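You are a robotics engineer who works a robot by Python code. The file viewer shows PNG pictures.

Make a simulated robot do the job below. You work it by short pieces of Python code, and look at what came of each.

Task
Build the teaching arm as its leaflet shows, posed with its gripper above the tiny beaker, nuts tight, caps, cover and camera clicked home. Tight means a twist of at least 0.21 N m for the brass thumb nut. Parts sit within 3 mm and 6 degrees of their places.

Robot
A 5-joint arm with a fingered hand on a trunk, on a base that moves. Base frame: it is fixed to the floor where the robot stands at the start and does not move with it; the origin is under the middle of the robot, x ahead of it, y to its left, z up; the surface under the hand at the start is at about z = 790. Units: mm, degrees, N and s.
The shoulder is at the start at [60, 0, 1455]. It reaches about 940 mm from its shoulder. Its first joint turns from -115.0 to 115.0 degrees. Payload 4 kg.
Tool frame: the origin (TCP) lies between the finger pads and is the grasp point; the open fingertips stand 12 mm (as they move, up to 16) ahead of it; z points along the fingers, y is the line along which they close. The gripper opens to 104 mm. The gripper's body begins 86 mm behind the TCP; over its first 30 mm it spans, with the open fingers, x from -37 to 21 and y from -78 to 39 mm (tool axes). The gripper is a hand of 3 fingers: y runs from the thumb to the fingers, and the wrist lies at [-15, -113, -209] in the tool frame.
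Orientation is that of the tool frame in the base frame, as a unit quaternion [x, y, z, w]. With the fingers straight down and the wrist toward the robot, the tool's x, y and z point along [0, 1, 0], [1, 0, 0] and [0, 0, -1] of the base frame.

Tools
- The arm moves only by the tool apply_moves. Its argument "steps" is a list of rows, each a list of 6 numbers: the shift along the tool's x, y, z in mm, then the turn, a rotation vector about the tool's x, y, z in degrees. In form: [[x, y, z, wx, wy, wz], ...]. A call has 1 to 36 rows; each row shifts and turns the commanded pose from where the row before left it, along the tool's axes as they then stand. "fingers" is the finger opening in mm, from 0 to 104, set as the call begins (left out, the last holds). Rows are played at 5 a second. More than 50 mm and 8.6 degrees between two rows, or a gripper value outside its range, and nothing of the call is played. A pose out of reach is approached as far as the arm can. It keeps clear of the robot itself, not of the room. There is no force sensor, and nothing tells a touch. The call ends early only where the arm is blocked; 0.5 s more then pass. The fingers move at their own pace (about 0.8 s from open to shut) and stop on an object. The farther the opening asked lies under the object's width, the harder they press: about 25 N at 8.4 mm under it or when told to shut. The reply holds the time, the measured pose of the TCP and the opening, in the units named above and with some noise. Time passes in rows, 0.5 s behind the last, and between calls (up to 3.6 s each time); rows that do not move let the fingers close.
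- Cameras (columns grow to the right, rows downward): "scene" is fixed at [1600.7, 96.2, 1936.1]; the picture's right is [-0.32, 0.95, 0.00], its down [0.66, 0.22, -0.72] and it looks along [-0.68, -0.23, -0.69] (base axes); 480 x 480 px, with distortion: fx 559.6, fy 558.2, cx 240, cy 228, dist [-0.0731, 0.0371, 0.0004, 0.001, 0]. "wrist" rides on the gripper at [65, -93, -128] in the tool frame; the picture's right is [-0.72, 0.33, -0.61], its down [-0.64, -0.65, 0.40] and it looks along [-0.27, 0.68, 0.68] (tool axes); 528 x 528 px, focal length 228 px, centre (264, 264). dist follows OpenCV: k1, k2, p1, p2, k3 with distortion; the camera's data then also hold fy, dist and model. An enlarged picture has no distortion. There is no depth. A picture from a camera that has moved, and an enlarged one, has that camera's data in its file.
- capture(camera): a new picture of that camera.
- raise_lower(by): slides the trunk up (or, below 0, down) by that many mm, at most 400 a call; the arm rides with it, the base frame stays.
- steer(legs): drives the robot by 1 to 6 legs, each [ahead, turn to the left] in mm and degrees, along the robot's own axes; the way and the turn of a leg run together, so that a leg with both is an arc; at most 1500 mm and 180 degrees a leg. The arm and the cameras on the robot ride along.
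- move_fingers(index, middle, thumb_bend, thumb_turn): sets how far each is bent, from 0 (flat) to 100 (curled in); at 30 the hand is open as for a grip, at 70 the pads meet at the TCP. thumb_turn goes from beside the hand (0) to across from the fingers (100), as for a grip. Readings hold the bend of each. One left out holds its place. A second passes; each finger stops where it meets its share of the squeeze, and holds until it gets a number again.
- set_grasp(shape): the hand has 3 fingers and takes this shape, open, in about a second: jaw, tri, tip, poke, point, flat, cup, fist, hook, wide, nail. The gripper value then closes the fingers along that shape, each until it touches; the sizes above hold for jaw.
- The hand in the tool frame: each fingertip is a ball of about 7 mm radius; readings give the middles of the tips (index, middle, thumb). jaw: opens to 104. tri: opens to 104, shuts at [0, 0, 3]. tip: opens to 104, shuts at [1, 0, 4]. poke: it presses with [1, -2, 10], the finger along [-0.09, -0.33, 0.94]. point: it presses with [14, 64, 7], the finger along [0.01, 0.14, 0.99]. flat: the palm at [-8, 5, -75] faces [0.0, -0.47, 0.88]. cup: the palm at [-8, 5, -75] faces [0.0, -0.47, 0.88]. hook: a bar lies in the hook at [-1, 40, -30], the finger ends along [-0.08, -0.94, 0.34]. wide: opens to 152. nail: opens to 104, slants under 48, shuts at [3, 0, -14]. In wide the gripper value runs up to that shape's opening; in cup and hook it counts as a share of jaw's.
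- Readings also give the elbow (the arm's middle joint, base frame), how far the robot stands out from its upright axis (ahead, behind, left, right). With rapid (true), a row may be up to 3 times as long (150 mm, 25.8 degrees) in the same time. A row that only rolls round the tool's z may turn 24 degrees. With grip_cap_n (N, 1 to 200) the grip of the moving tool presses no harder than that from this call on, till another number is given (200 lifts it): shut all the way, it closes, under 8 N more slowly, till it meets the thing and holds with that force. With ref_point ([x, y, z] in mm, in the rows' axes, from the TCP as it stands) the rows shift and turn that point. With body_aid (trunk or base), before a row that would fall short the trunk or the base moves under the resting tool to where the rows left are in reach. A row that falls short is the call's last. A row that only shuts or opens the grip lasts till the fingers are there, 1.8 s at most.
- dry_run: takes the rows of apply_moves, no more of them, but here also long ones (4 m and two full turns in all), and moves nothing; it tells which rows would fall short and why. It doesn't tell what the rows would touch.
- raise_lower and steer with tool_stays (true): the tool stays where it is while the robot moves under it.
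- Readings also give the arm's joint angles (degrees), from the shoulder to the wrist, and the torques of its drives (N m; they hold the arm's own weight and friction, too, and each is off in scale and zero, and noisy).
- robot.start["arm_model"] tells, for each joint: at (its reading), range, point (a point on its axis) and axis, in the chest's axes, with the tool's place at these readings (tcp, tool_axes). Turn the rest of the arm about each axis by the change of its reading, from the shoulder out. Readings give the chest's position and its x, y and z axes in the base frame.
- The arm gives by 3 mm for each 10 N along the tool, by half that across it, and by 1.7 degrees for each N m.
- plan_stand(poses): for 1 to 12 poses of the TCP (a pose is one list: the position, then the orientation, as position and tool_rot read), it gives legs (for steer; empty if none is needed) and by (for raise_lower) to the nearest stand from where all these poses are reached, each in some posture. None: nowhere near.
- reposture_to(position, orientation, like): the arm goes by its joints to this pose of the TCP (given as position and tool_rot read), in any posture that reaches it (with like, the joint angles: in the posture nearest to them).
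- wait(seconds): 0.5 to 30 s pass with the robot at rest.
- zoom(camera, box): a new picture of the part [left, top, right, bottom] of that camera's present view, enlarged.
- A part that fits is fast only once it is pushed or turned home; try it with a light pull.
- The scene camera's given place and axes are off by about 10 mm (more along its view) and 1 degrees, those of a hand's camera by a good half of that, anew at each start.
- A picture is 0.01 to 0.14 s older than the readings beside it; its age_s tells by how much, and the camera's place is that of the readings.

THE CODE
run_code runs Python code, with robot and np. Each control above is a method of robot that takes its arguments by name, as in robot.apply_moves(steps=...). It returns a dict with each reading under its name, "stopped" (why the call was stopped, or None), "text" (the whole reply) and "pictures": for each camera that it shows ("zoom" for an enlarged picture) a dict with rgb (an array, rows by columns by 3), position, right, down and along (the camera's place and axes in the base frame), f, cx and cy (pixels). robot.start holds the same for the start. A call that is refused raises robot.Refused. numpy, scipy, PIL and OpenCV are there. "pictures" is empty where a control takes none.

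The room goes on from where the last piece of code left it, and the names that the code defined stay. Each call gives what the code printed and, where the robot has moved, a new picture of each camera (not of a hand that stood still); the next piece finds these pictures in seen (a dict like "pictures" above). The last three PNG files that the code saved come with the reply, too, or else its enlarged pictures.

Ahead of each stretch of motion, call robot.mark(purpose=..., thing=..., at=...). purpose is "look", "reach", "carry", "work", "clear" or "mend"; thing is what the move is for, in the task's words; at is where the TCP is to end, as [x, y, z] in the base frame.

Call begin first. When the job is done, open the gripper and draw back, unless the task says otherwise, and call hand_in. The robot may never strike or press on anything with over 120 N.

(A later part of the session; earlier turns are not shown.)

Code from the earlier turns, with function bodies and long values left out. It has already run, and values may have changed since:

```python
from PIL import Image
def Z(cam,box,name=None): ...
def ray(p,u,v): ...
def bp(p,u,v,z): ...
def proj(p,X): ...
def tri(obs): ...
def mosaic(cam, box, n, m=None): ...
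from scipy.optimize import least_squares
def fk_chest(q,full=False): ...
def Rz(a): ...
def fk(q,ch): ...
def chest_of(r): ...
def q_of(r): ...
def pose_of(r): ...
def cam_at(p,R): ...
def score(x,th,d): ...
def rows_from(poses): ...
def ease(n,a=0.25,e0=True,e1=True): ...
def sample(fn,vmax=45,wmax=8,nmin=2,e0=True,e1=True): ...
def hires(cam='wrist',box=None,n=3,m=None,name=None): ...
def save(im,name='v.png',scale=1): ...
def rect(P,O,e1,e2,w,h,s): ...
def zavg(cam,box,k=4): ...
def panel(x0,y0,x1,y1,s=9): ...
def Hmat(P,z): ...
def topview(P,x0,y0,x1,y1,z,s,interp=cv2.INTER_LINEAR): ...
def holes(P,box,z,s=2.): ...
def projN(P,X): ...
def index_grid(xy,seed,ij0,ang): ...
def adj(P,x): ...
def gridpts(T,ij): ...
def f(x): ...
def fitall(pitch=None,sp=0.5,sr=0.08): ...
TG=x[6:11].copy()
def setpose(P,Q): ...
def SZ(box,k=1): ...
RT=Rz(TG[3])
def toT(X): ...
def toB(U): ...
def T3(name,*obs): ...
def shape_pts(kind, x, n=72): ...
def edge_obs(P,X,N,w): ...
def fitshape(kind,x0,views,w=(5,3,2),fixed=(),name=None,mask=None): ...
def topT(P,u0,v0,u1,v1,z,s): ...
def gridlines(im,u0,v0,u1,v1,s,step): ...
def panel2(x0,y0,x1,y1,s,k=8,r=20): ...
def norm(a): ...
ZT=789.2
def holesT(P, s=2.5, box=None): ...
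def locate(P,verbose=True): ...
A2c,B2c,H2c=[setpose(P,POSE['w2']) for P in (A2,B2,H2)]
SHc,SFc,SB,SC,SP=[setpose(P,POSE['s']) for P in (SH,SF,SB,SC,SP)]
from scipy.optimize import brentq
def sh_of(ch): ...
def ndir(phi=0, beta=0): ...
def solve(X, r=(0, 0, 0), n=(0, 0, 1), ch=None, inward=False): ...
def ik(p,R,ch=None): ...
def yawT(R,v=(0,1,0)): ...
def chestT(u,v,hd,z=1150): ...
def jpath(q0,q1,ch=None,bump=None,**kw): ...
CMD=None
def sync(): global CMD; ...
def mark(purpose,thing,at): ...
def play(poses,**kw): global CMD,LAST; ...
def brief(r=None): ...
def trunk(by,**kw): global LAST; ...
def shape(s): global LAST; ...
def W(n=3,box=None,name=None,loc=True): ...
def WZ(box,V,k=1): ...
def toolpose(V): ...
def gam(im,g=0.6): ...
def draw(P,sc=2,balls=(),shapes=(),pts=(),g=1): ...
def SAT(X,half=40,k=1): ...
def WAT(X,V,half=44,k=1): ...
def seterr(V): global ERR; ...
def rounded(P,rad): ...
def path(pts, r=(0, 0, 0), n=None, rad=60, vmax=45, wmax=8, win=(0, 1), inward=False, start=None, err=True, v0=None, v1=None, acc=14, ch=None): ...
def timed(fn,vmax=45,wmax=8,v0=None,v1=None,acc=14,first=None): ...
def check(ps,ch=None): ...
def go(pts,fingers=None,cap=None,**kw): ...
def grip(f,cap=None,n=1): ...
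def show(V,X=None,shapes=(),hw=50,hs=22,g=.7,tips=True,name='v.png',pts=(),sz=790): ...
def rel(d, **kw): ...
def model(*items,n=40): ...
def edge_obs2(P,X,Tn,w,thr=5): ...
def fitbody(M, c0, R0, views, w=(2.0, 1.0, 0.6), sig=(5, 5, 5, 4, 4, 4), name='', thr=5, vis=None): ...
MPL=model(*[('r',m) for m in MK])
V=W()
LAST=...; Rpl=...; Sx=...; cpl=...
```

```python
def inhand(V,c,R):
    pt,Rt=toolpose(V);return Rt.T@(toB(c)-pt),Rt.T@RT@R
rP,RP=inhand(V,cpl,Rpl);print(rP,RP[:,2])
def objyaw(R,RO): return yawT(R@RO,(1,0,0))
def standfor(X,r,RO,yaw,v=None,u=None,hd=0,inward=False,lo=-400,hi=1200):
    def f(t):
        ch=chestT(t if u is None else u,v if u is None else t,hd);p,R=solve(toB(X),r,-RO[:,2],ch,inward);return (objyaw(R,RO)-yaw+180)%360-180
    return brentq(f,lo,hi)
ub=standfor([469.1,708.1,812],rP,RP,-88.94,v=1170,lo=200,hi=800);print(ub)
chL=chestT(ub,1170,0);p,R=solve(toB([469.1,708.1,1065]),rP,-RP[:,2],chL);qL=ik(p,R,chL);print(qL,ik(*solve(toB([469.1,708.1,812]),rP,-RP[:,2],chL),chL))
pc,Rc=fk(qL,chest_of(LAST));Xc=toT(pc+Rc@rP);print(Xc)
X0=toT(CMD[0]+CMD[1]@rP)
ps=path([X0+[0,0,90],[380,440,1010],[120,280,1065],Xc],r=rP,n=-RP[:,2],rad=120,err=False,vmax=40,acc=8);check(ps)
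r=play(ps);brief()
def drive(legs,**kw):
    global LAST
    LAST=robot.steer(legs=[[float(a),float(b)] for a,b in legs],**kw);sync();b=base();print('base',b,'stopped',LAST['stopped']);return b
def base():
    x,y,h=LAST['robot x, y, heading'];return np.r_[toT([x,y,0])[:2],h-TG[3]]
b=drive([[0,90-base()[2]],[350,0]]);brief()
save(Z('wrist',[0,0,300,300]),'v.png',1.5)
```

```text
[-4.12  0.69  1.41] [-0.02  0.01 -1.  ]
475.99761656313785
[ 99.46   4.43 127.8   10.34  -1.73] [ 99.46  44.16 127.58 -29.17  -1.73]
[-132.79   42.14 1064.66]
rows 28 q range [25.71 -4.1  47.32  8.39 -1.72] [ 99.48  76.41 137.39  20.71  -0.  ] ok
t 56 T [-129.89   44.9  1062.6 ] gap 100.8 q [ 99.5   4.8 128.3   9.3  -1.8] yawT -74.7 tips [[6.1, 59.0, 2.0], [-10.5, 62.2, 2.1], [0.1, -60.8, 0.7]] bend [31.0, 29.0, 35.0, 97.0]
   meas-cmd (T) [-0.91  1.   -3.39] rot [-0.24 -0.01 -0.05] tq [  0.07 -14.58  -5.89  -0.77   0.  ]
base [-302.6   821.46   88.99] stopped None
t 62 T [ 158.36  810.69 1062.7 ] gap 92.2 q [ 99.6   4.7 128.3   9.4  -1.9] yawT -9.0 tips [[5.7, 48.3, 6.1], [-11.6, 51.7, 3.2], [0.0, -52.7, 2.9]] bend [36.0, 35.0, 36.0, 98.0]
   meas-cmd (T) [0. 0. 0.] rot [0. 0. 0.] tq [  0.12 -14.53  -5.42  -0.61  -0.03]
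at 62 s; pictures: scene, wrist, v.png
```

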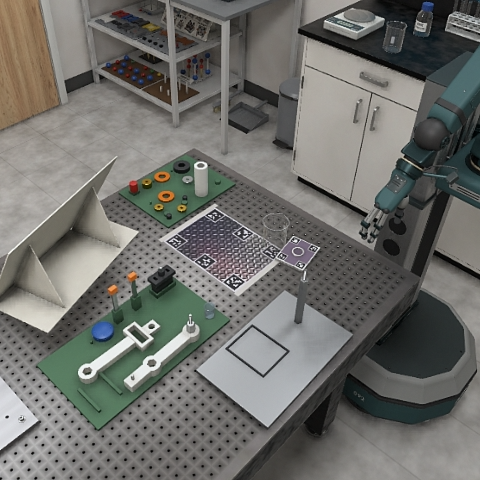

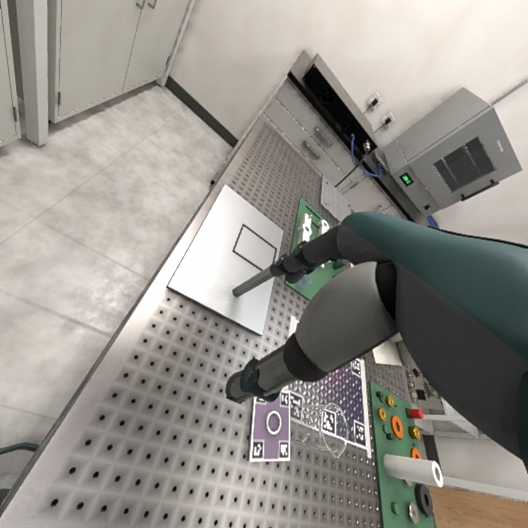

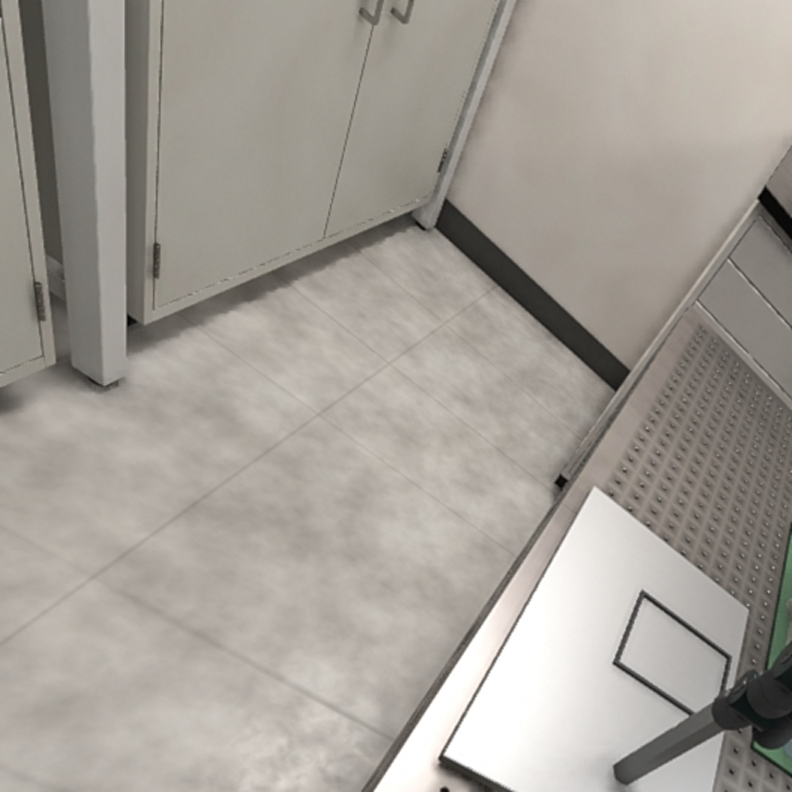

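```python
Sx=SZ([250,200,330,280],2);save(draw(Sx,2),'p1.png')
old=topT(SFc,0,450,300,700,ZT,2.5);new=topT(SZ([240,195,340,295],2),0,450,300,700,ZT,2.5)
save(np.hstack([gridlines(gam(old),0,450,300,700,2.5,50),gridlines(gam(new),0,450,300,700,2.5,50)]),'p2.png')
V=W(name='v5');pt,Rt=seterr(V)
save(draw(WAT(toB([130,590,800]),V,70),1.6),'p3.png')
print('cabinet',toT(bp(V,38*3,147*3,0)),toT(bp(V,161*3,86*3,0)))
```

```text
locate n 154 rms 0.26 shift(T) [-0.5  -2.67 -0.99] rot [-0.09  0.05 -0.01]
true T [ 157.63  808.07 1062.95] ERR(T) [-0.74 -2.63  0.25] rot err(T) [-0.01  0.06  0.03]
cabinet [ 982.44 1601.24    0.  ] [2205.84 1608.43    0.  ]
at 62 s; pictures: p1.png, p2.png, p3.png
```

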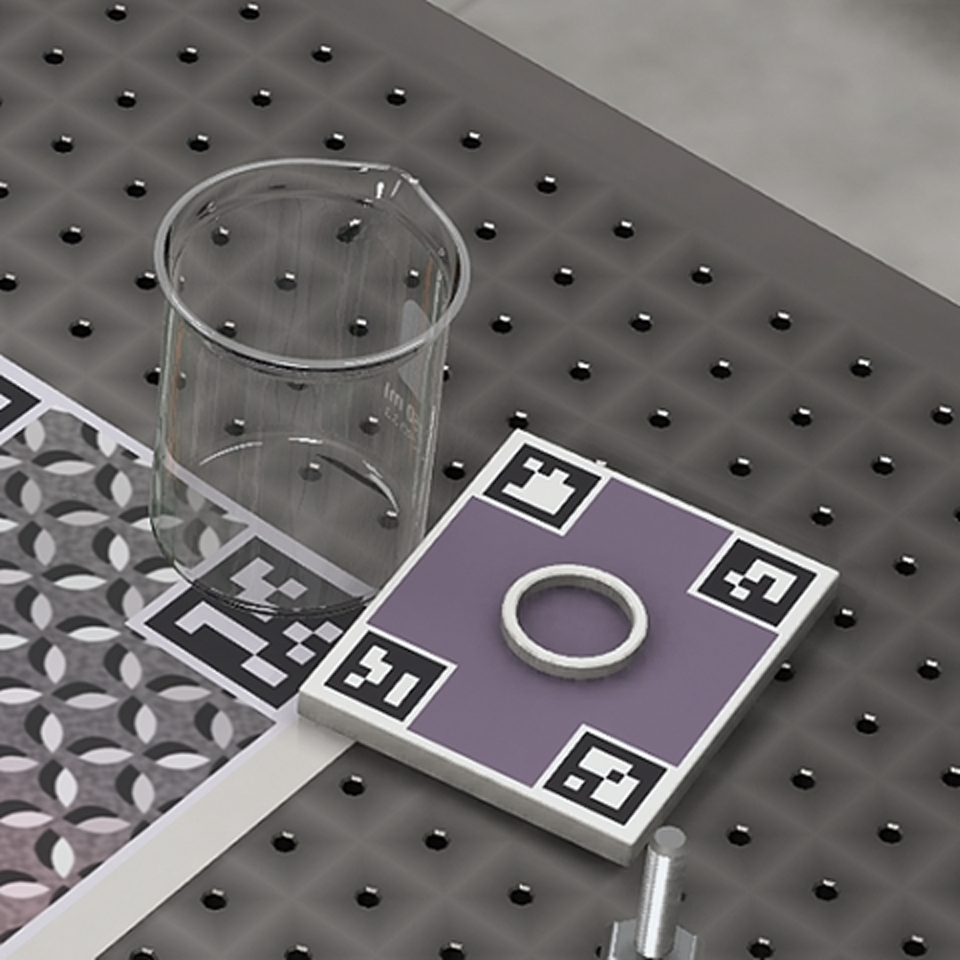

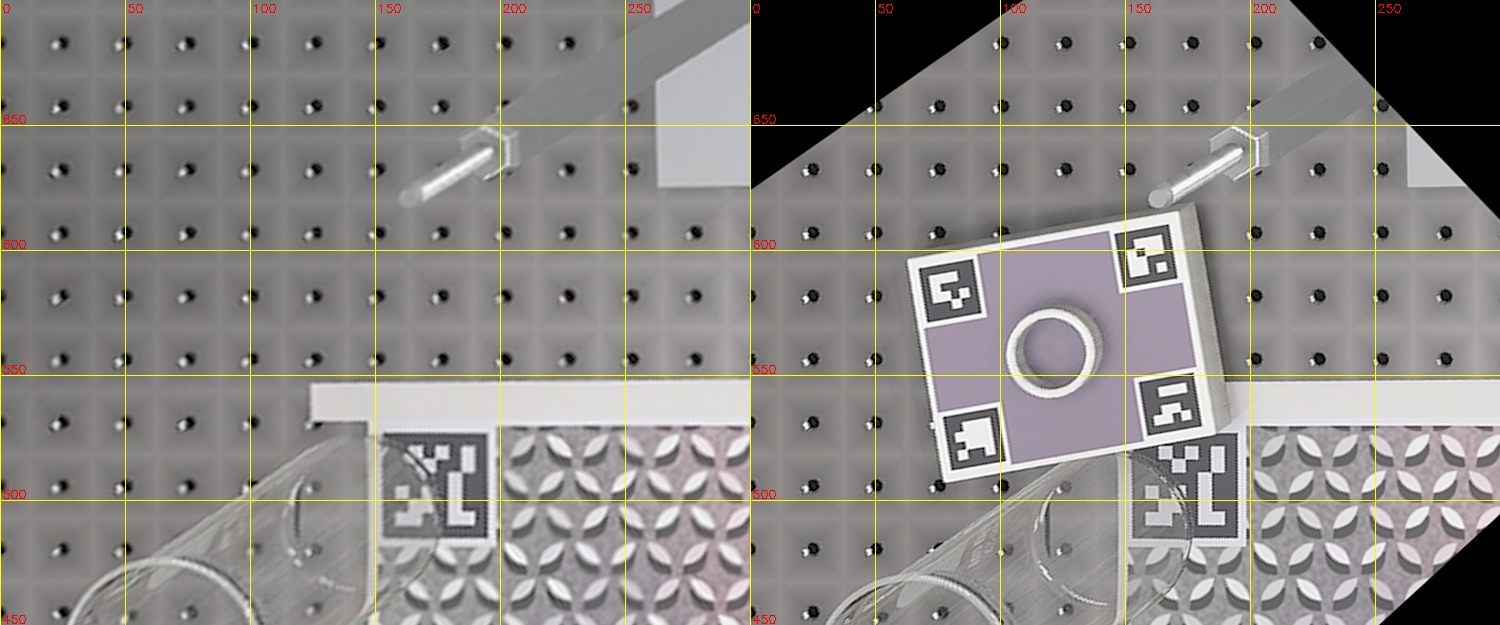

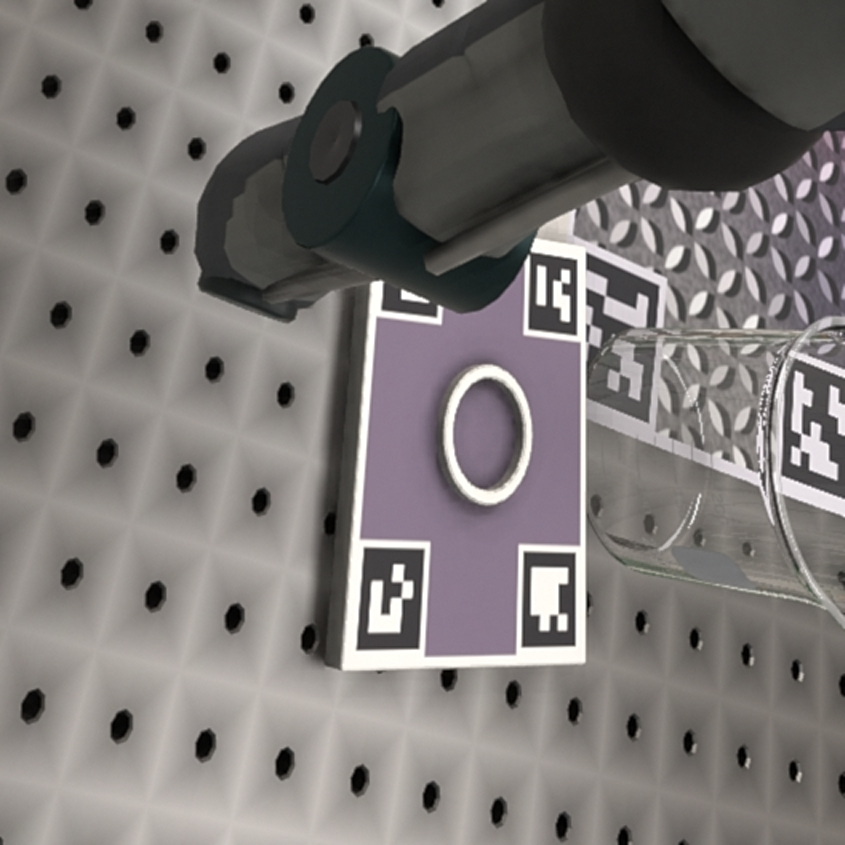

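```python
Vz=WAT(toB([130,570,800]),V,50)
cpl,Rpl=fitbody(MPL,np.array([133,566,799.]),Rz(10),[Sx,Vz],w=(4,2,1,.6),name='plate')
cpl,Rpl=fitbody(MPL,cpl,Rpl,[Sx,Vz],w=(2,1,.6),name='plate')
print(toT(tri([(Sx,313/2,262/2),(Vz,0,0)])[0]) if 0 else '')
# tray top: small pins' and the tiny beaker's feet are unreliable, so fit the tray's outline
fitshape('r',[654,473.5,796.5,205,119.5,0],[A2c,SHc],w=(4,3,2),name='tray2')
fitshape('r',[167,99,796.5,149,119,0],[B2c,SB],w=(4,3,2),name='tray1')
fitshape('r',[441,743,802,168,107,1],[A2c,SC],w=(6,3,2),name='base plate')
for z in (880,885,890,895): print('big beaker rim',toT(bp(Sx,313/2,262/2,z)))
_=show(V,hw=70,hs=24)
```

```text
plate c [132.99 567.05 799.44] yaw 10.07 tilt(u,v) of its z [-0.18  0.61] inl 242 / 320 med 0.12
plate c [132.99 567.05 799.44] yaw 10.07 tilt(u,v) of its z [-0.18  0.6 ] inl 238 / 320 med 0.12

tray2 [654.81 472.59 796.85 205.2  119.47   0.09] n 87 med 0.25
tray1 [167.2   99.13 796.82 148.88 118.84  -0.05] n 126 med 0.21
base plate [439.31 743.4  802.75 168.65 108.24   1.11] n 116 med 0.25
big beaker rim [147.8  490.72 880.  ]
big beaker rim [152.37 494.06 885.  ]
big beaker rim [156.93 497.39 890.  ]
big beaker rim [161.49 500.73 895.  ]
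at 62 s; pictures: v.png
```

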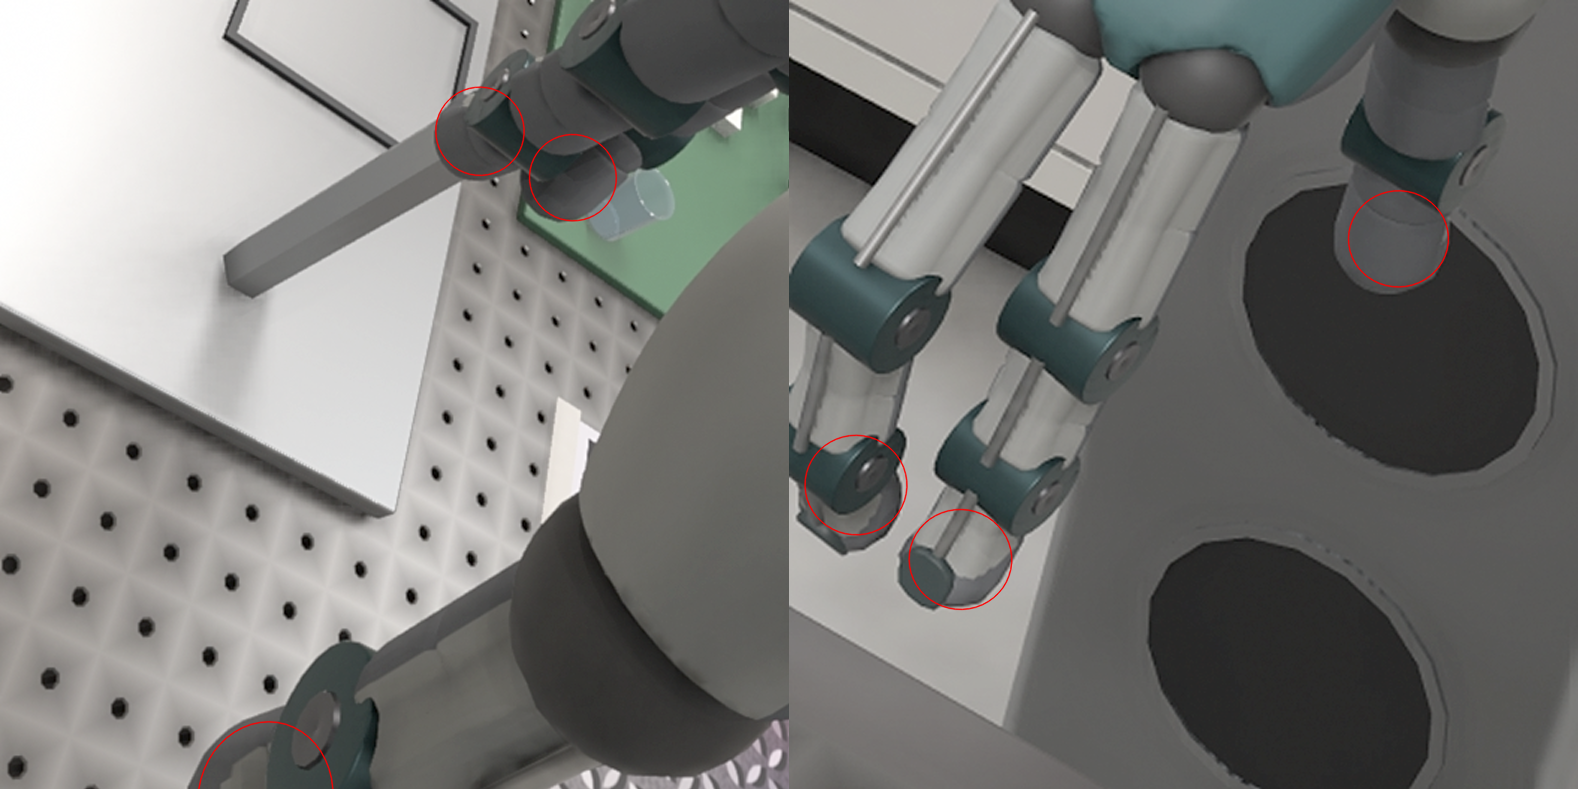

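```python
def sim(b,legs):
    u,v,h=b
    for a,t in legs:
        if abs(t)<1e-6: u+=a*np.cos(np.radians(h));v+=a*np.sin(np.radians(h))
        else:
            R=a/np.radians(t);u+=R*(np.sin(np.radians(h+t))-np.sin(np.radians(h)));v-=R*(np.cos(np.radians(h+t))-np.cos(np.radians(h)));h+=t
    return np.array([u,v,h])
def biarc(b,goal,sgn=1):
    d=np.hypot(goal[0]-b[0],goal[1]-b[1])
    def f(x): return sim(b,[[x[0],x[1]],[x[0],x[2]]])-goal
    x=least_squares(f,[sgn*d/2,0.1,0.1]).x;return [[x[0],x[1]],[x[0],x[2]]]
PC=np.array([135,640.]);RO_=535
for az in (196,200,204,208,212):
    g=np.r_[PC+RO_*np.array([np.cos(np.radians(az)),np.sin(np.radians(az))]),az-90]
    p,R=solve(toB([133,570,798]),(-2.5,0,0),(0,0,1),chestT(*g));print(az,g,yawT(R),ik(p,R,chestT(*g)))
g=np.r_[PC+RO_*np.array([np.cos(np.radians(206)),np.sin(np.radians(206))]),116]
legs=biarc(base(),g,-1);print(legs,sim(base(),legs[:1]))
```

```text
196 [-379.28  492.53  106.  ] 0.7726329179578184 [105.23  50.16 114.29 -21.45  -0.  ]
200 [-367.74  457.02  110.  ] 4.813711290140009 [105.19  49.86 115.26 -22.12  -0.  ]
204 [-353.75  422.4   114.  ] 8.89295041247166 [105.11  49.56 116.21 -22.78  -0.  ]
208 [-337.38  388.83  118.  ] 13.011004840228544 [104.99  49.28 117.14 -23.43  -0.  ]
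212 [-318.71  356.49  122.  ] 17.168320082940603 [104.83  49.02 118.05 -24.07  -0.  ]
[[np.float64(-214.7067412459652), np.float64(-23.18910641823047)], [np.float64(-214.7067412459652), np.float64(50.196362857749094)]] [-349.13  613.35   65.8 ]
at 62 s; pictures: none, as the robot has not moved
```

```python
g=np.r_[PC+RO_*np.array([np.cos(np.radians(205)),np.sin(np.radians(205))]),115]
mark('mend','marker plate',toB([133,570,798]))
drive(biarc(base(),g,-1));brief()
X0=toT(CMD[0]);print(X0)
tgt=cpl+Rpl@[0,2.5,0]
go([[(X0[0]+tgt[0])/2,max(X0[1],620),1040] if X0[1]>620 else [tgt[0],600,1040],[tgt[0],tgt[1]+10,940],[tgt[0],tgt[1],880],[tgt[0],tgt[1],835]],n=(0,0,1),fingers=118,rad=70,vmax=40);brief()
V=W(name='v6');pt,Rt=seterr(V)
_=show(V,X=[133,567,820],hw=130,hs=45)
```

```text
base [-350.62  416.62  114.49] stopped None
t 66 T [  71.12  602.33 1063.2 ] gap 92.2 q [ 99.6   4.7 128.3   9.4  -1.9] yawT 16.3 tips [[5.7, 48.3, 6.1], [-11.6, 51.7, 3.2], [0.0, -52.7, 2.9]] bend [36.0, 35.0, 36.0, 98.0]
   meas-cmd (T) [0. 0. 0.] rot [0. 0. 0.] tq [ -0.29 -13.92  -5.46  -0.74   0.03]
[  71.12  602.33 1063.2 ]
t 68 T [134.04 571.47 833.8 ] gap 114.5 q [104.8  43.7 118.6 -19.5  -0.3] yawT 10.0 tips [[5.5, 64.7, 0.4], [-10.9, 65.7, -0.1], [0.3, -65.7, -1.6]] bend [25.0, 27.0, 8.0, 98.0]
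   meas-cmd (T) [ 0.75 -0.67 -0.95] rot [-0.21 -0.15  0.09] tq [ -0.2  -23.63  -3.32  -0.66  -0.03]
locate n 102 rms 0.58 shift(T) [-0.79 -1.42 -1.29] rot [-0.02 -0.01  0.07]
true T [132.7  568.91 835.39] ERR(T) [-0.59 -3.22  0.64] rot err(T) [ 0.   -0.16  0.09]
at 68 s; pictures: scene, wrist, v.png
```

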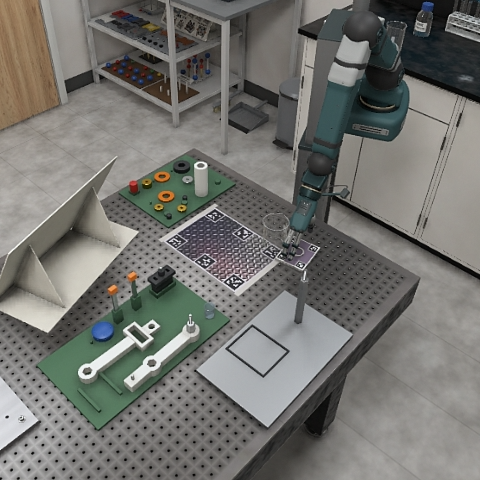

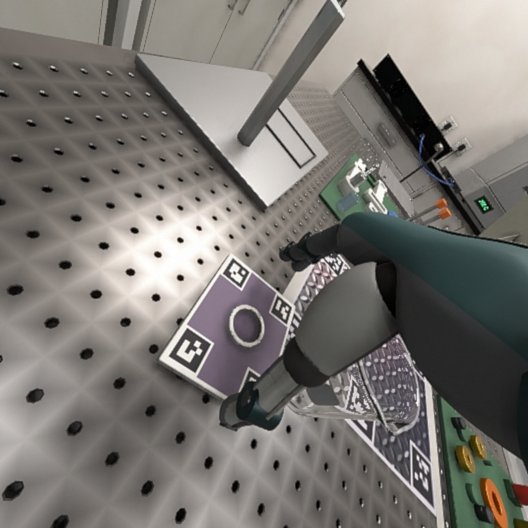

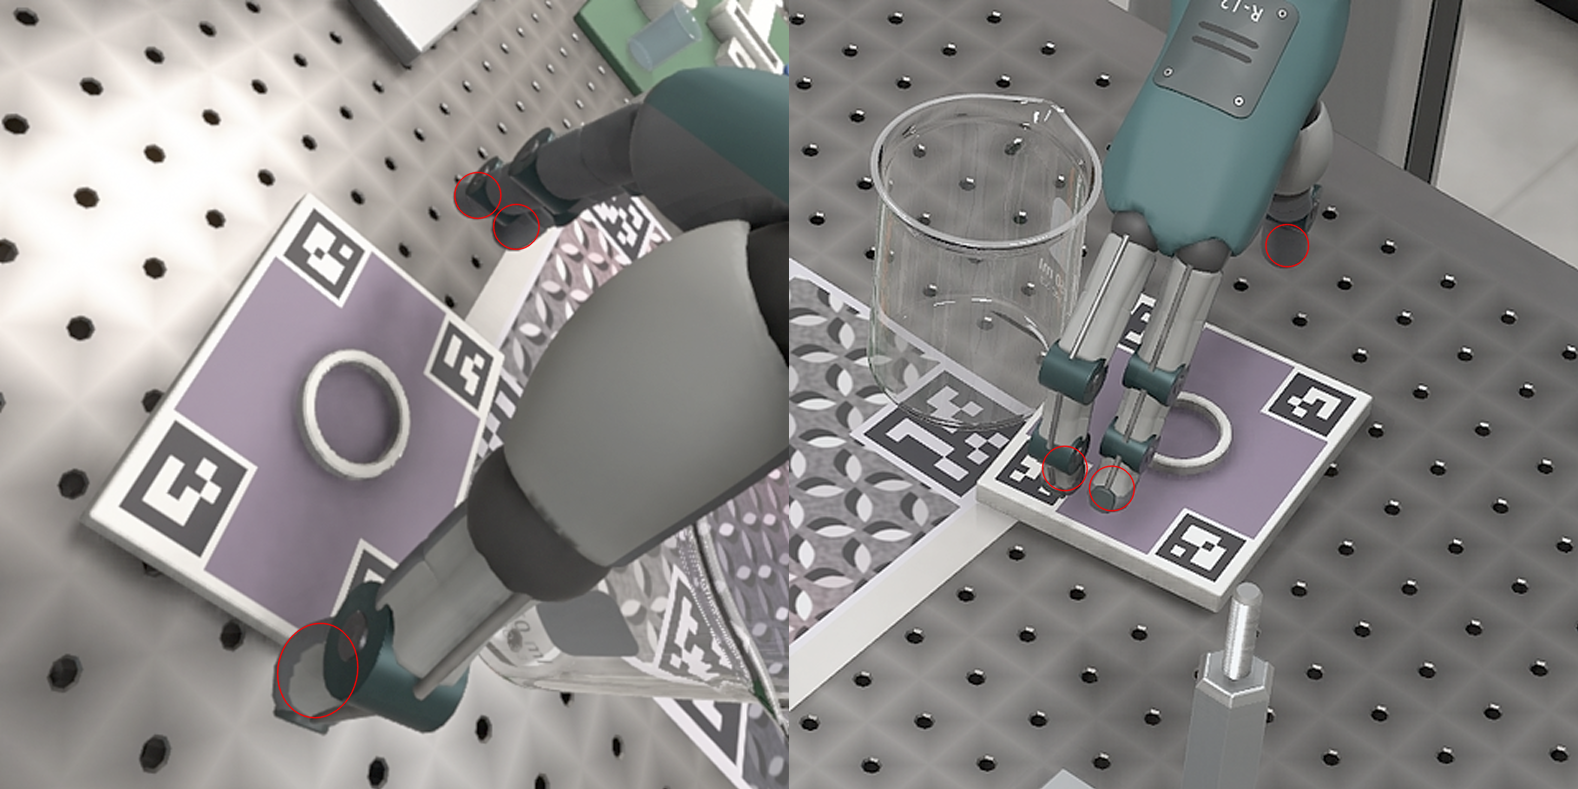

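```python
nP=ndir(0,-0.8)
go([[tgt[0],tgt[1],815],[tgt[0],tgt[1],797.6]],n=nP,vmax=14,rad=5,v1=3);brief()
grip(0,cap=200,n=6);brief()
LAST=robot.wait(seconds=1.5);brief()
mark('carry','marker plate',toB([469,708,812]))
rel([0,0,9],vmax=3);brief()
V=W();pt,Rt=seterr(V);Sx=SAT(toB(cpl),40)
cpl,Rpl=fitbody(MPL,np.r_[cpl[:2],cpl[2]+4],Rpl,[Sx,V],w=(4,2,1,.6),name='plate');rP,RP=inhand(V,cpl,Rpl);print(rP,RP[:,2])
_=show(V,X=cpl,hw=120,hs=40,pts=toB(cpl+MPL[0][::5]@Rpl.T))
```

```text
t 70 T [132.58 571.06 795.9 ] gap 114.9 q [104.7  49.9 116.5 -24.   -0.1] yawT 9.9 tips [[5.5, 64.7, 0.4], [-10.9, 65.7, -0.1], [0.3, -65.7, -1.6]] bend [25.0, 26.0, 8.0, 98.0]
   meas-cmd (T) [-0.56 -1.68 -1.06] rot [-0.05  0.22 -0.03] tq [  0.04 -25.28  -2.34  -0.54  -0.03]
t 72 T [133.81 572.25 799.9 ] gap 96.7 q [104.7  49.6 116.8 -24.7  -0.1] yawT 9.9 tips [[5.3, 58.9, 2.7], [-11.2, 58.4, 2.2], [0.7, -61.0, 1.3]] bend [30.0, 30.0, 35.0, 97.0]
   meas-cmd (T) [ 0.67 -0.49  2.94] rot [ 0.02 -0.6  -0.03] tq [ -0.02 -20.4   -0.93   0.41  -0.05]
t 73 T [133.83 571.71 800.2 ] gap 97.7 q [104.6  49.5 116.7 -24.2  -0.1] yawT 9.9 tips [[5.3, 58.9, 2.7], [-10.9, 58.5, 4.4], [0.7, -61.0, 1.3]] bend [30.0, 31.0, 36.0, 97.0]
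   meas-cmd (T) [ 0.68 -1.03  3.24] rot [-0.01 -0.19 -0.03] tq [ -0.61 -19.08  -1.03   0.35  -0.03]
t 74 T [132.95 571.98 805.3 ] gap 97.7 q [104.6  48.6 117.2 -23.7   0. ] yawT 9.9 tips [[5.2, 57.7, 3.2], [-10.3, 57.8, 4.0], [0.4, -60.7, 0.9]] bend [30.0, 31.0, 37.0, 97.0]
   meas-cmd (T) [-0.2  -0.76 -0.66] rot [ 0.04 -0.09 -0.04] tq [ -0.8  -25.76  -2.73  -0.67   0.04]
locate n 87 rms 0.75 shift(T) [-0.82 -1.99  0.24] rot [-0.01  0.08  0.02]
true T [132.86 570.21 805.75] ERR(T) [-0.29 -2.53 -0.21] rot err(T) [ 0.14 -0.06 -0.05]
plate c [132.69 568.46 802.57] yaw 9.63 tilt(u,v) of its z [-0.62  2.53] inl 226 / 320 med 0.12
[-1.7  -0.51  3.17] [ 0.05  0.01 -1.  ]
at 74 s; pictures: scene, wrist, v.png
```

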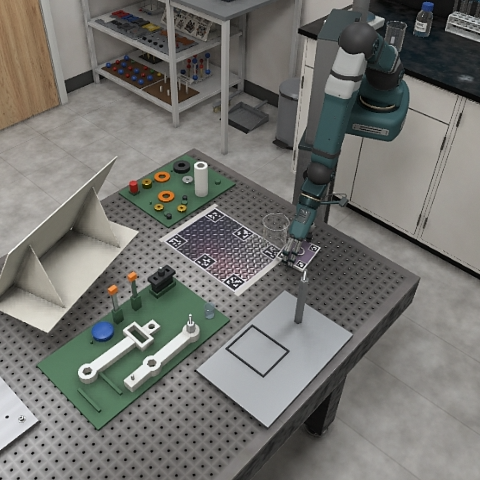

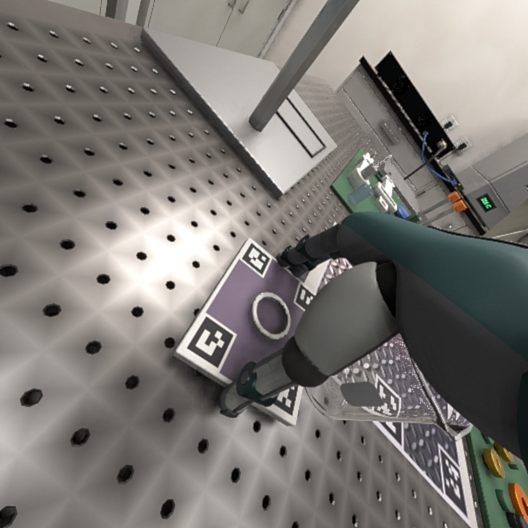

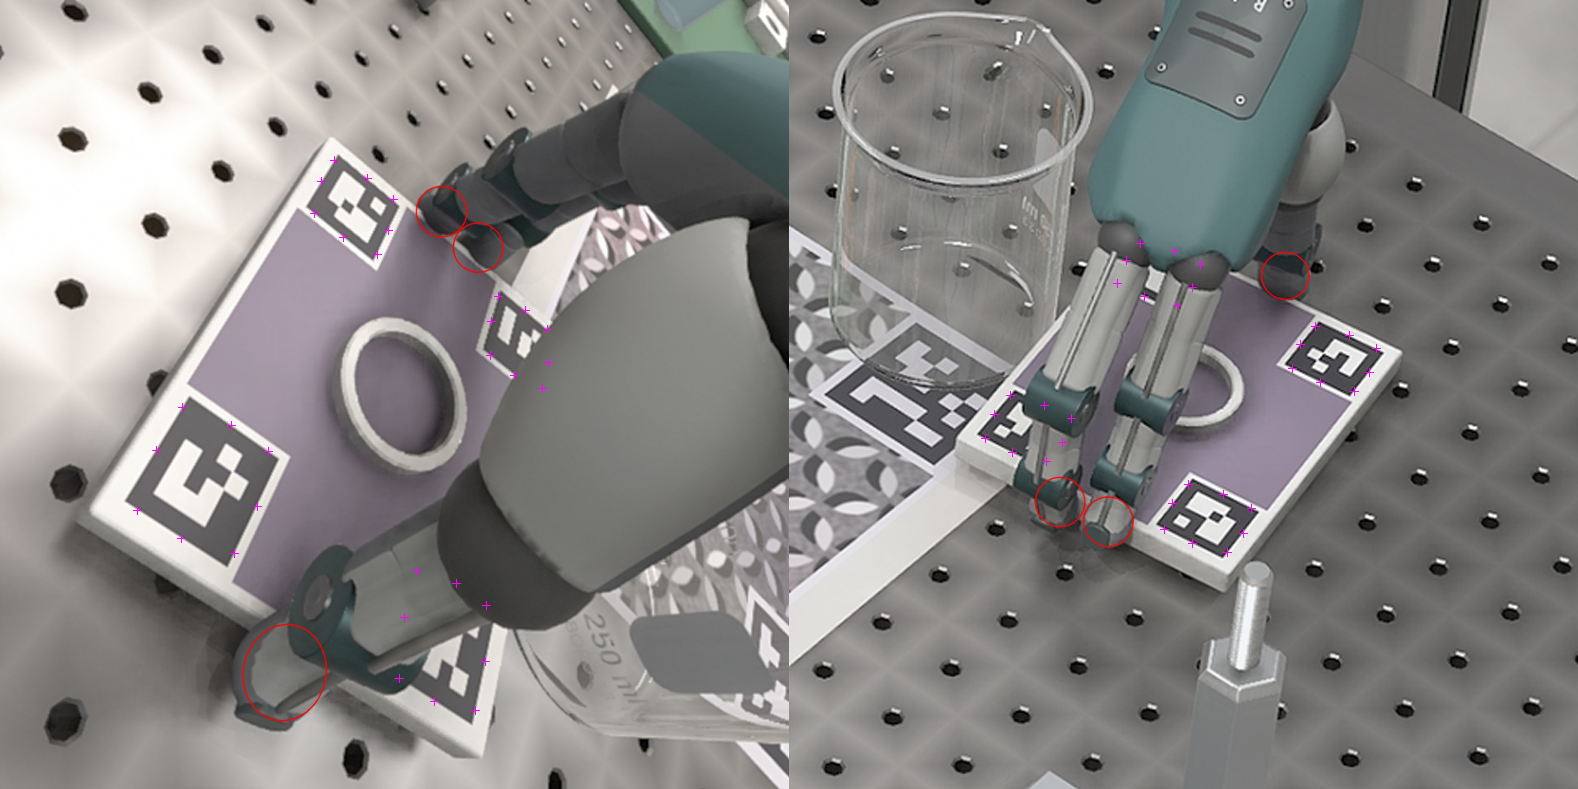

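```python
b=base();Pc=b[:2]+535*np.array([np.sin(np.radians(b[2])),-np.cos(np.radians(b[2]))]);print(Pc)
go([[Pc[0],Pc[1],805]],r=rP,n=ndir(1.0,-0.6),vmax=12,acc=3);brief()
drive([[535*np.radians(65),-65]]);brief()
V=W();pt,Rt=seterr(V)
def track(V,r,RO,M,w=(3,1.5,.8),name='',scene=True,half=40,**kw):
    pt,Rt=toolpose(V);c=toT(pt+Rt@r);R=RT.T@Rt@RO
    views=[V]+([SAT(toB(c),half)] if scene else [])
    c,R=fitbody(M,c,R,views,w=w,name=name,**kw);r2,R2=inhand(V,c,R);print('   in hand',r2,'up',R2[:,2]*57.3,'moved',r2-r);return c,R,r2,R2
cpl,Rpl,rP,RP=track(V,rP,RP,MPL)
_=show(V,X=cpl,hw=120,hs=40,pts=toB(cpl+MPL[0][::5]@Rpl.T))
```

```text
[136.24 638.42]
t 76 T [134.99 640.31 811.5 ] gap 0.1 q [ 97.6  48.9 113.5 -20.1   1.2] yawT 15.8 tips [[5.3, 6.7, 4.8], [-10.4, 8.0, 3.9], [-3.1, -7.9, 2.3]] bend [69.0, 69.0, 70.0, 100.0]
   meas-cmd (T) [-1.56 -2.35  3.09] rot [-0.09 -0.19  0.03] tq [ -1.2  -19.65  -2.68  -0.21   0.09]
base [-273.24  998.14   49.79] stopped None
t 80 T [143.58 653.94 809.7 ] gap 0.1 q [ 97.5  49.2 113.4 -20.4   1.2] yawT -48.4 tips [[3.5, -1.0, 2.0], [-13.0, 5.1, 3.2], [-3.9, 2.6, -0.9]] bend [72.0, 71.0, 70.0, 100.0]
   meas-cmd (T) [0. 0. 0.] rot [0. 0. 0.] tq [ -0.25 -23.49  -2.56  -0.11  -0.07]
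locate n 78 rms 1.11 shift(T) [-0.72 -1.77  1.  ] rot [-0.   -0.05 -0.18]
true T [143.93 653.   810.73] ERR(T) [ 0.35 -0.94  1.03] rot err(T) [-0.02 -0.13 -0.1 ]
 c [143.02 652.02 807.06] yaw -48.46 tilt(u,v) of its z [0.48 1.75] inl 41 / 320 med 0.26
   in hand [-1.39  0.08  3.66] up [  2.41  -0.07 -57.25] moved [0.31 0.59 0.49]
at 80 s; pictures: scene, wrist, v.png
```

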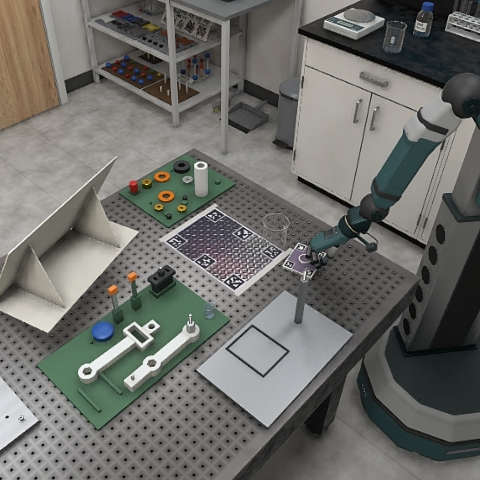

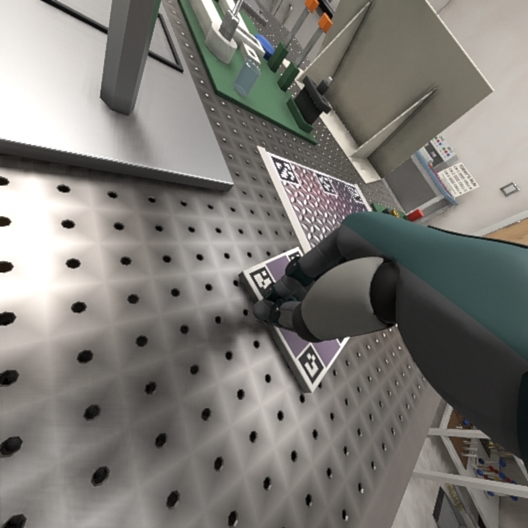

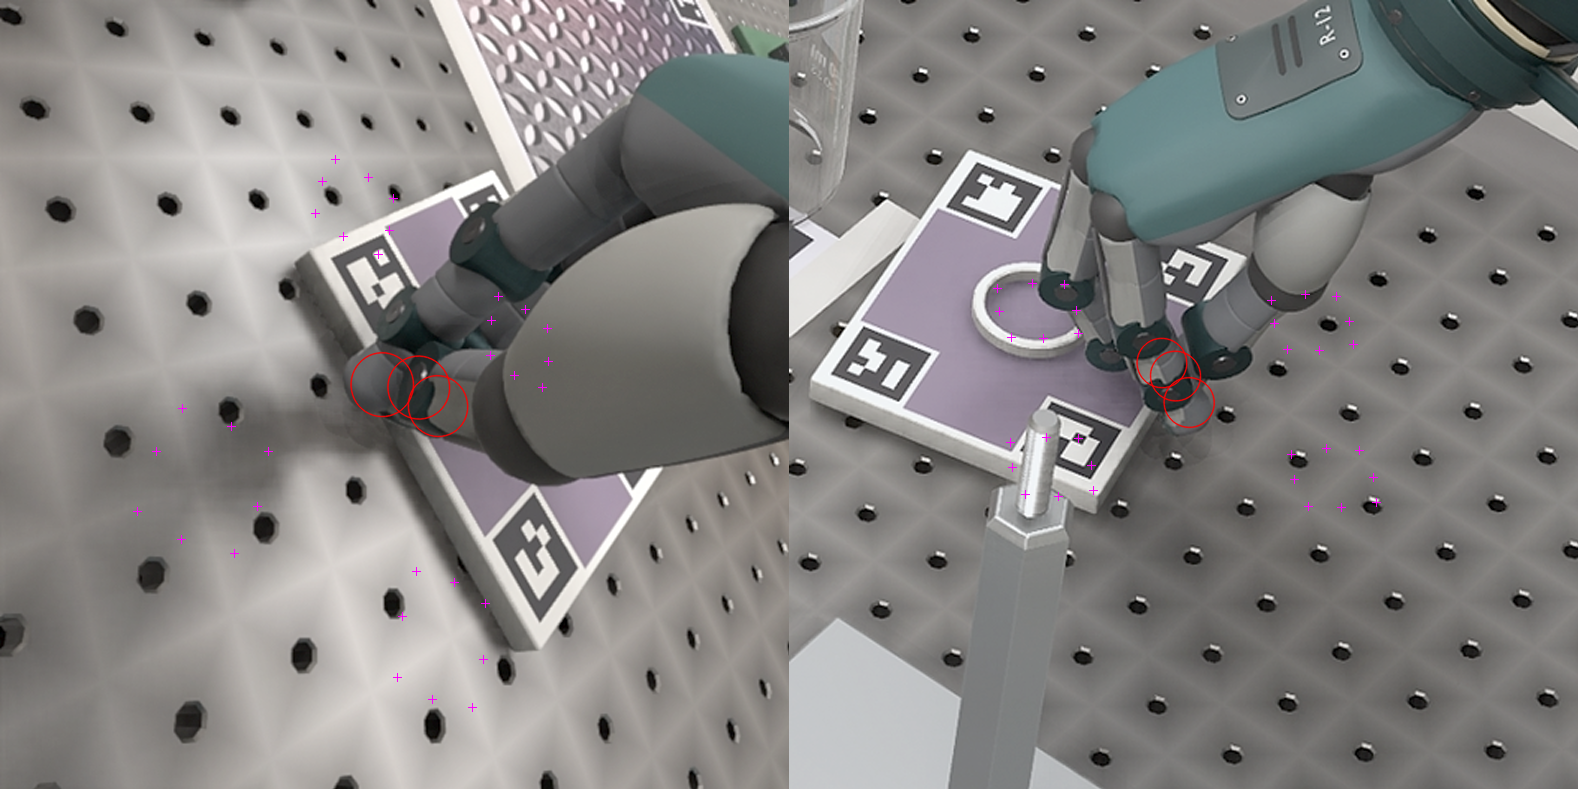

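```python
Sx=SAT(toB([133,610,799]),40)
best=None
import io,contextlib
def quiet(f,*a,**k):
    with contextlib.redirect_stdout(io.StringIO()): return f(*a,**k)
c0=toT(tri([(Sx,*proj(Sx,toB([133,610,804]))),(V,*proj(V,toB([133,610,804])))])[0])
save(gridlines(topT(Sx,50,530,230,700,799.2,5),50,530,230,700,5,20))
```

```text
at 80 s; pictures: v.png
```

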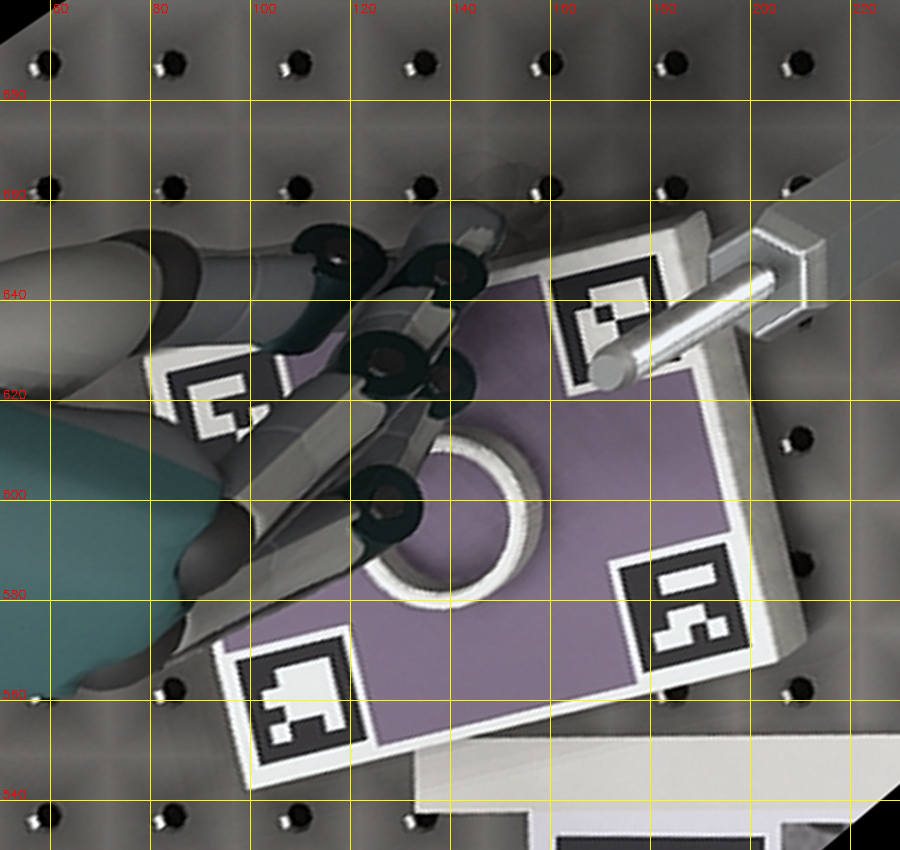

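```python
cpl,Rpl=fitbody(MPL,np.array([142,598,799.2]),Rz(13.5),[Sx,V],w=(3,1.5,.8),sig=(5,5,1,.5,.5,4),name='plate')
mark('mend','marker plate',toB(cpl))
rel([0,0,14],vmax=14);rel([0,0,18],fingers=118,vmax=9)
drive([[-535*np.radians(66),66]]);brief()
tgt=cpl+Rpl@[0,2.5,0];nP=ndir(0,-1.5)
go([[tgt[0],tgt[1],835],[tgt[0],tgt[1],816]],n=nP,vmax=20,rad=15);brief()
V=W();pt,Rt=seterr(V)
for t in LAST['fingertips']: print(toT(pt+Rt@np.array(t)),Rpl.T@(toT(pt+Rt@np.array(t))-cpl))
```

```text
plate c [141.41 598.07 798.63] yaw 13.65 tilt(u,v) of its z [-0.12  0.1 ] inl 219 / 320 med 0.10
base [-343.11  410.61  113.89] stopped None
t 85 T [137.46 633.09 841.9 ] gap 116.3 q [ 97.7  44.2 115.1 -16.9   1.2] yawT 15.6 tips [[5.9, 65.3, -0.6], [-11.4, 66.0, 0.3], [-0.4, -67.1, -1.4]] bend [27.0, 26.0, 11.0, 97.0]
   meas-cmd (T) [0. 0. 0.] rot [0. 0. 0.] tq [  0.47 -25.22  -2.93  -0.69   0.  ]
t 87 T [140.81 600.66 815.7 ] gap 116.3 q [100.9  47.9 115.1 -21.1   0.1] yawT 13.1 tips [[5.9, 65.3, -0.6], [-11.4, 66.0, 0.3], [-0.4, -67.1, -1.4]] bend [27.0, 26.0, 11.0, 97.0]
   meas-cmd (T) [ 0.34 -0.79  0.73] rot [ 0.01  0.38 -0.23] tq [ -0.25 -25.35  -3.46  -0.52   0.04]
locate n 86 rms 0.80 shift(T) [-1.13 -2.67  0.48] rot [ 0.02 -0.05 -0.04]
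true T [139.24 598.92 816.32] ERR(T) [-1.22 -2.53  1.35] rot err(T) [ 0.13  0.39 -0.03]
[201.42 619.66 818.25] [63.44  6.77 19.54]
[206.09 602.99 817.3 ] [ 64.05 -10.53  18.55]
[ 74.02 583.1  816.37] [-68.99   1.31  17.86]
at 87 s; pictures: scene, wrist, 440_zoom.png, 441_zoom.png, 442_zoom.png
```

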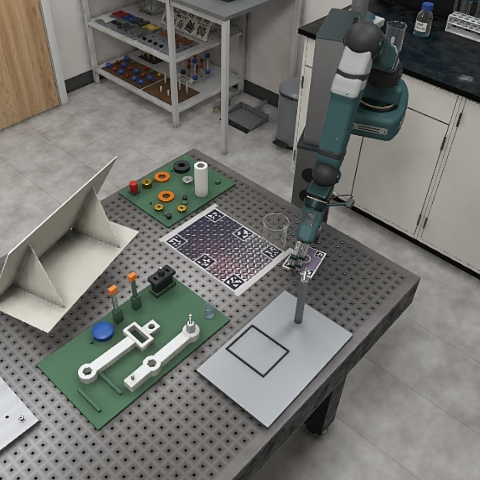

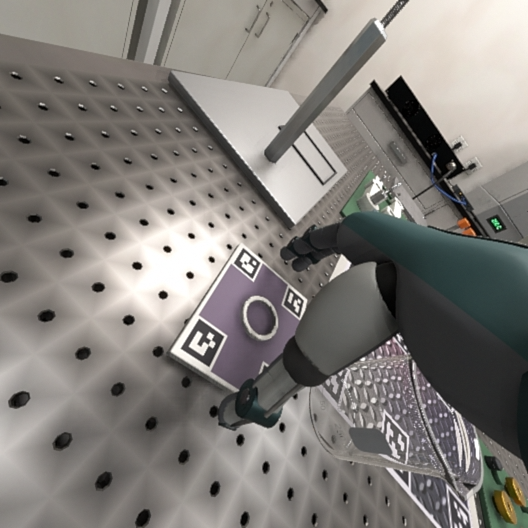

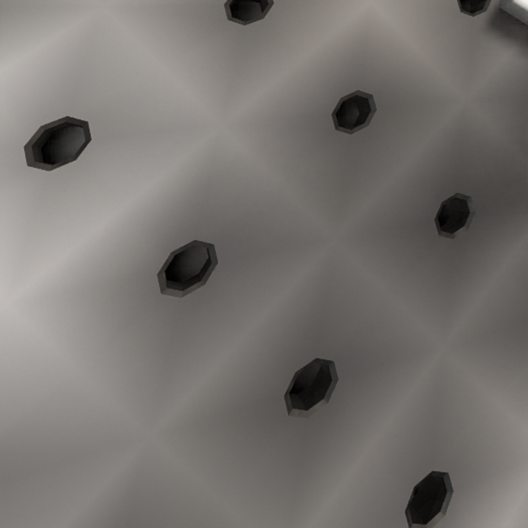

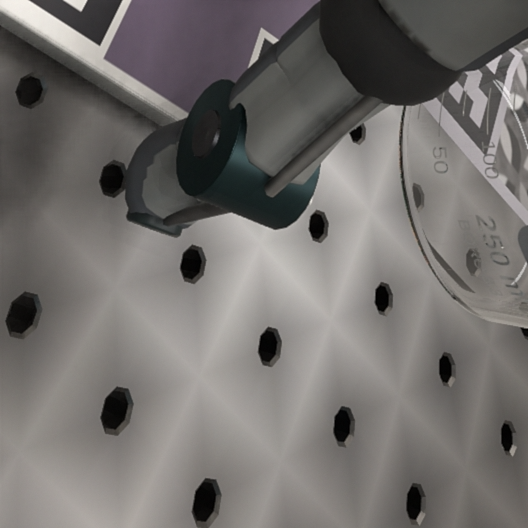

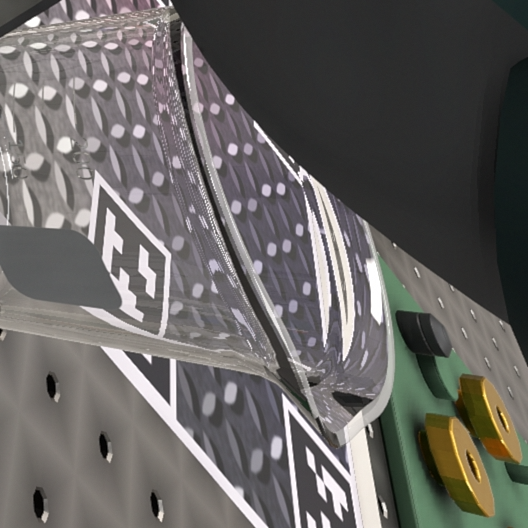

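```python
def tiny(): Image.new('RGB',(8,8)).save('none.png')
go([[tgt[0],tgt[1],808],[tgt[0],tgt[1],798.0]],n=nP,vmax=7,rad=4,v1=2.5);brief()
grip(0,cap=6,n=8);brief()
LAST=robot.wait(seconds=1.5);brief()
V=W();pt,Rt=seterr(V);print(inhand(V,cpl,Rpl)[0])
mark('carry','marker plate',toB([469,708,812]))
rel([0,0,6],vmax=2);brief()
V=W();pt,Rt=seterr(V);Sx=SAT(toB(cpl),40)
cpl,Rpl=fitbody(MPL,np.r_[cpl[:2],cpl[2]+3],Rpl,[Sx,V],w=(4,2,1,.6),name='plate');rP,RP=inhand(V,cpl,Rpl);print(rP,RP[:,2]*57.3)
_=show(V,X=cpl,hw=120,hs=36)
```

```text
t 88 T [141.95 603.55 797.2 ] gap 116.3 q [100.8  51.  113.5 -22.6   0.2] yawT 13.2 tips [[5.9, 65.3, -0.6], [-11.4, 66.0, 0.3], [-0.4, -67.1, -1.4]] bend [27.0, 26.0, 11.0, 97.0]
   meas-cmd (T) [-0.09  0.52  0.55] rot [ 0.01  0.38 -0.32] tq [ -0.62 -26.16  -2.8   -0.55  -0.04]
t 90 T [142.49 602.8  800.2 ] gap 106.8 q [100.8  50.7 113.7 -22.8   0.2] yawT 13.3 tips [[7.2, 59.6, 1.8], [-10.7, 60.3, 2.3], [-0.3, -61.9, 0.7]] bend [29.0, 29.0, 36.0, 97.0]
   meas-cmd (T) [ 0.46 -0.23  3.55] rot [ 0.11  0.07 -0.15] tq [  0.25 -21.26  -1.9    0.02  -0.1 ]
t 91 T [142.31 602.72 800.2 ] gap 107.2 q [100.8  50.7 113.7 -22.9   0.1] yawT 13.3 tips [[7.2, 59.6, 1.8], [-10.7, 60.3, 2.3], [1.7, -61.1, 1.0]] bend [29.0, 29.0, 36.0, 97.0]
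   meas-cmd (T) [ 0.27 -0.31  3.55] rot [-0.04  0.02 -0.23] tq [ -0.24 -21.02  -2.31  -0.07   0.  ]
locate n 77 rms 0.77 shift(T) [-1.08 -1.64  1.28] rot [-0.05 -0.09  0.03]
true T [141.2  600.27 800.16] ERR(T) [-0.84 -2.76  3.51] rot err(T) [ 0.27  0.05 -0.14]
[-2.2  -0.34  1.51]
t 92 T [140.83 602.63 802.  ] gap 107.6 q [100.8  50.  114.  -22.3   0.2] yawT 13.3 tips [[7.2, 59.6, 1.8], [-10.7, 60.3, 2.3], [1.7, -61.1, 1.0]] bend [30.0, 30.0, 37.0, 97.0]
   meas-cmd (T) [-1.21 -0.4  -0.65] rot [ 0.06  0.23 -0.16] tq [ -0.08 -26.77  -3.09  -0.66   0.  ]
locate n 79 rms 0.66 shift(T) [-1.1  -2.56  0.16] rot [-0.04 -0.14 -0.06]
true T [140.69 600.71 803.82] ERR(T) [-1.35 -2.32  1.18] rot err(T) [ 0.23  0.29 -0.14]
plate c [141.34 599.02 801.76] yaw 13.57 tilt(u,v) of its z [ 0.2  -1.08] inl 224 / 320 med 0.11
[-1.8   0.2   2.06] [ -0.81   1.21 -57.28]
at 92 s; pictures: scene, wrist, v.png
```

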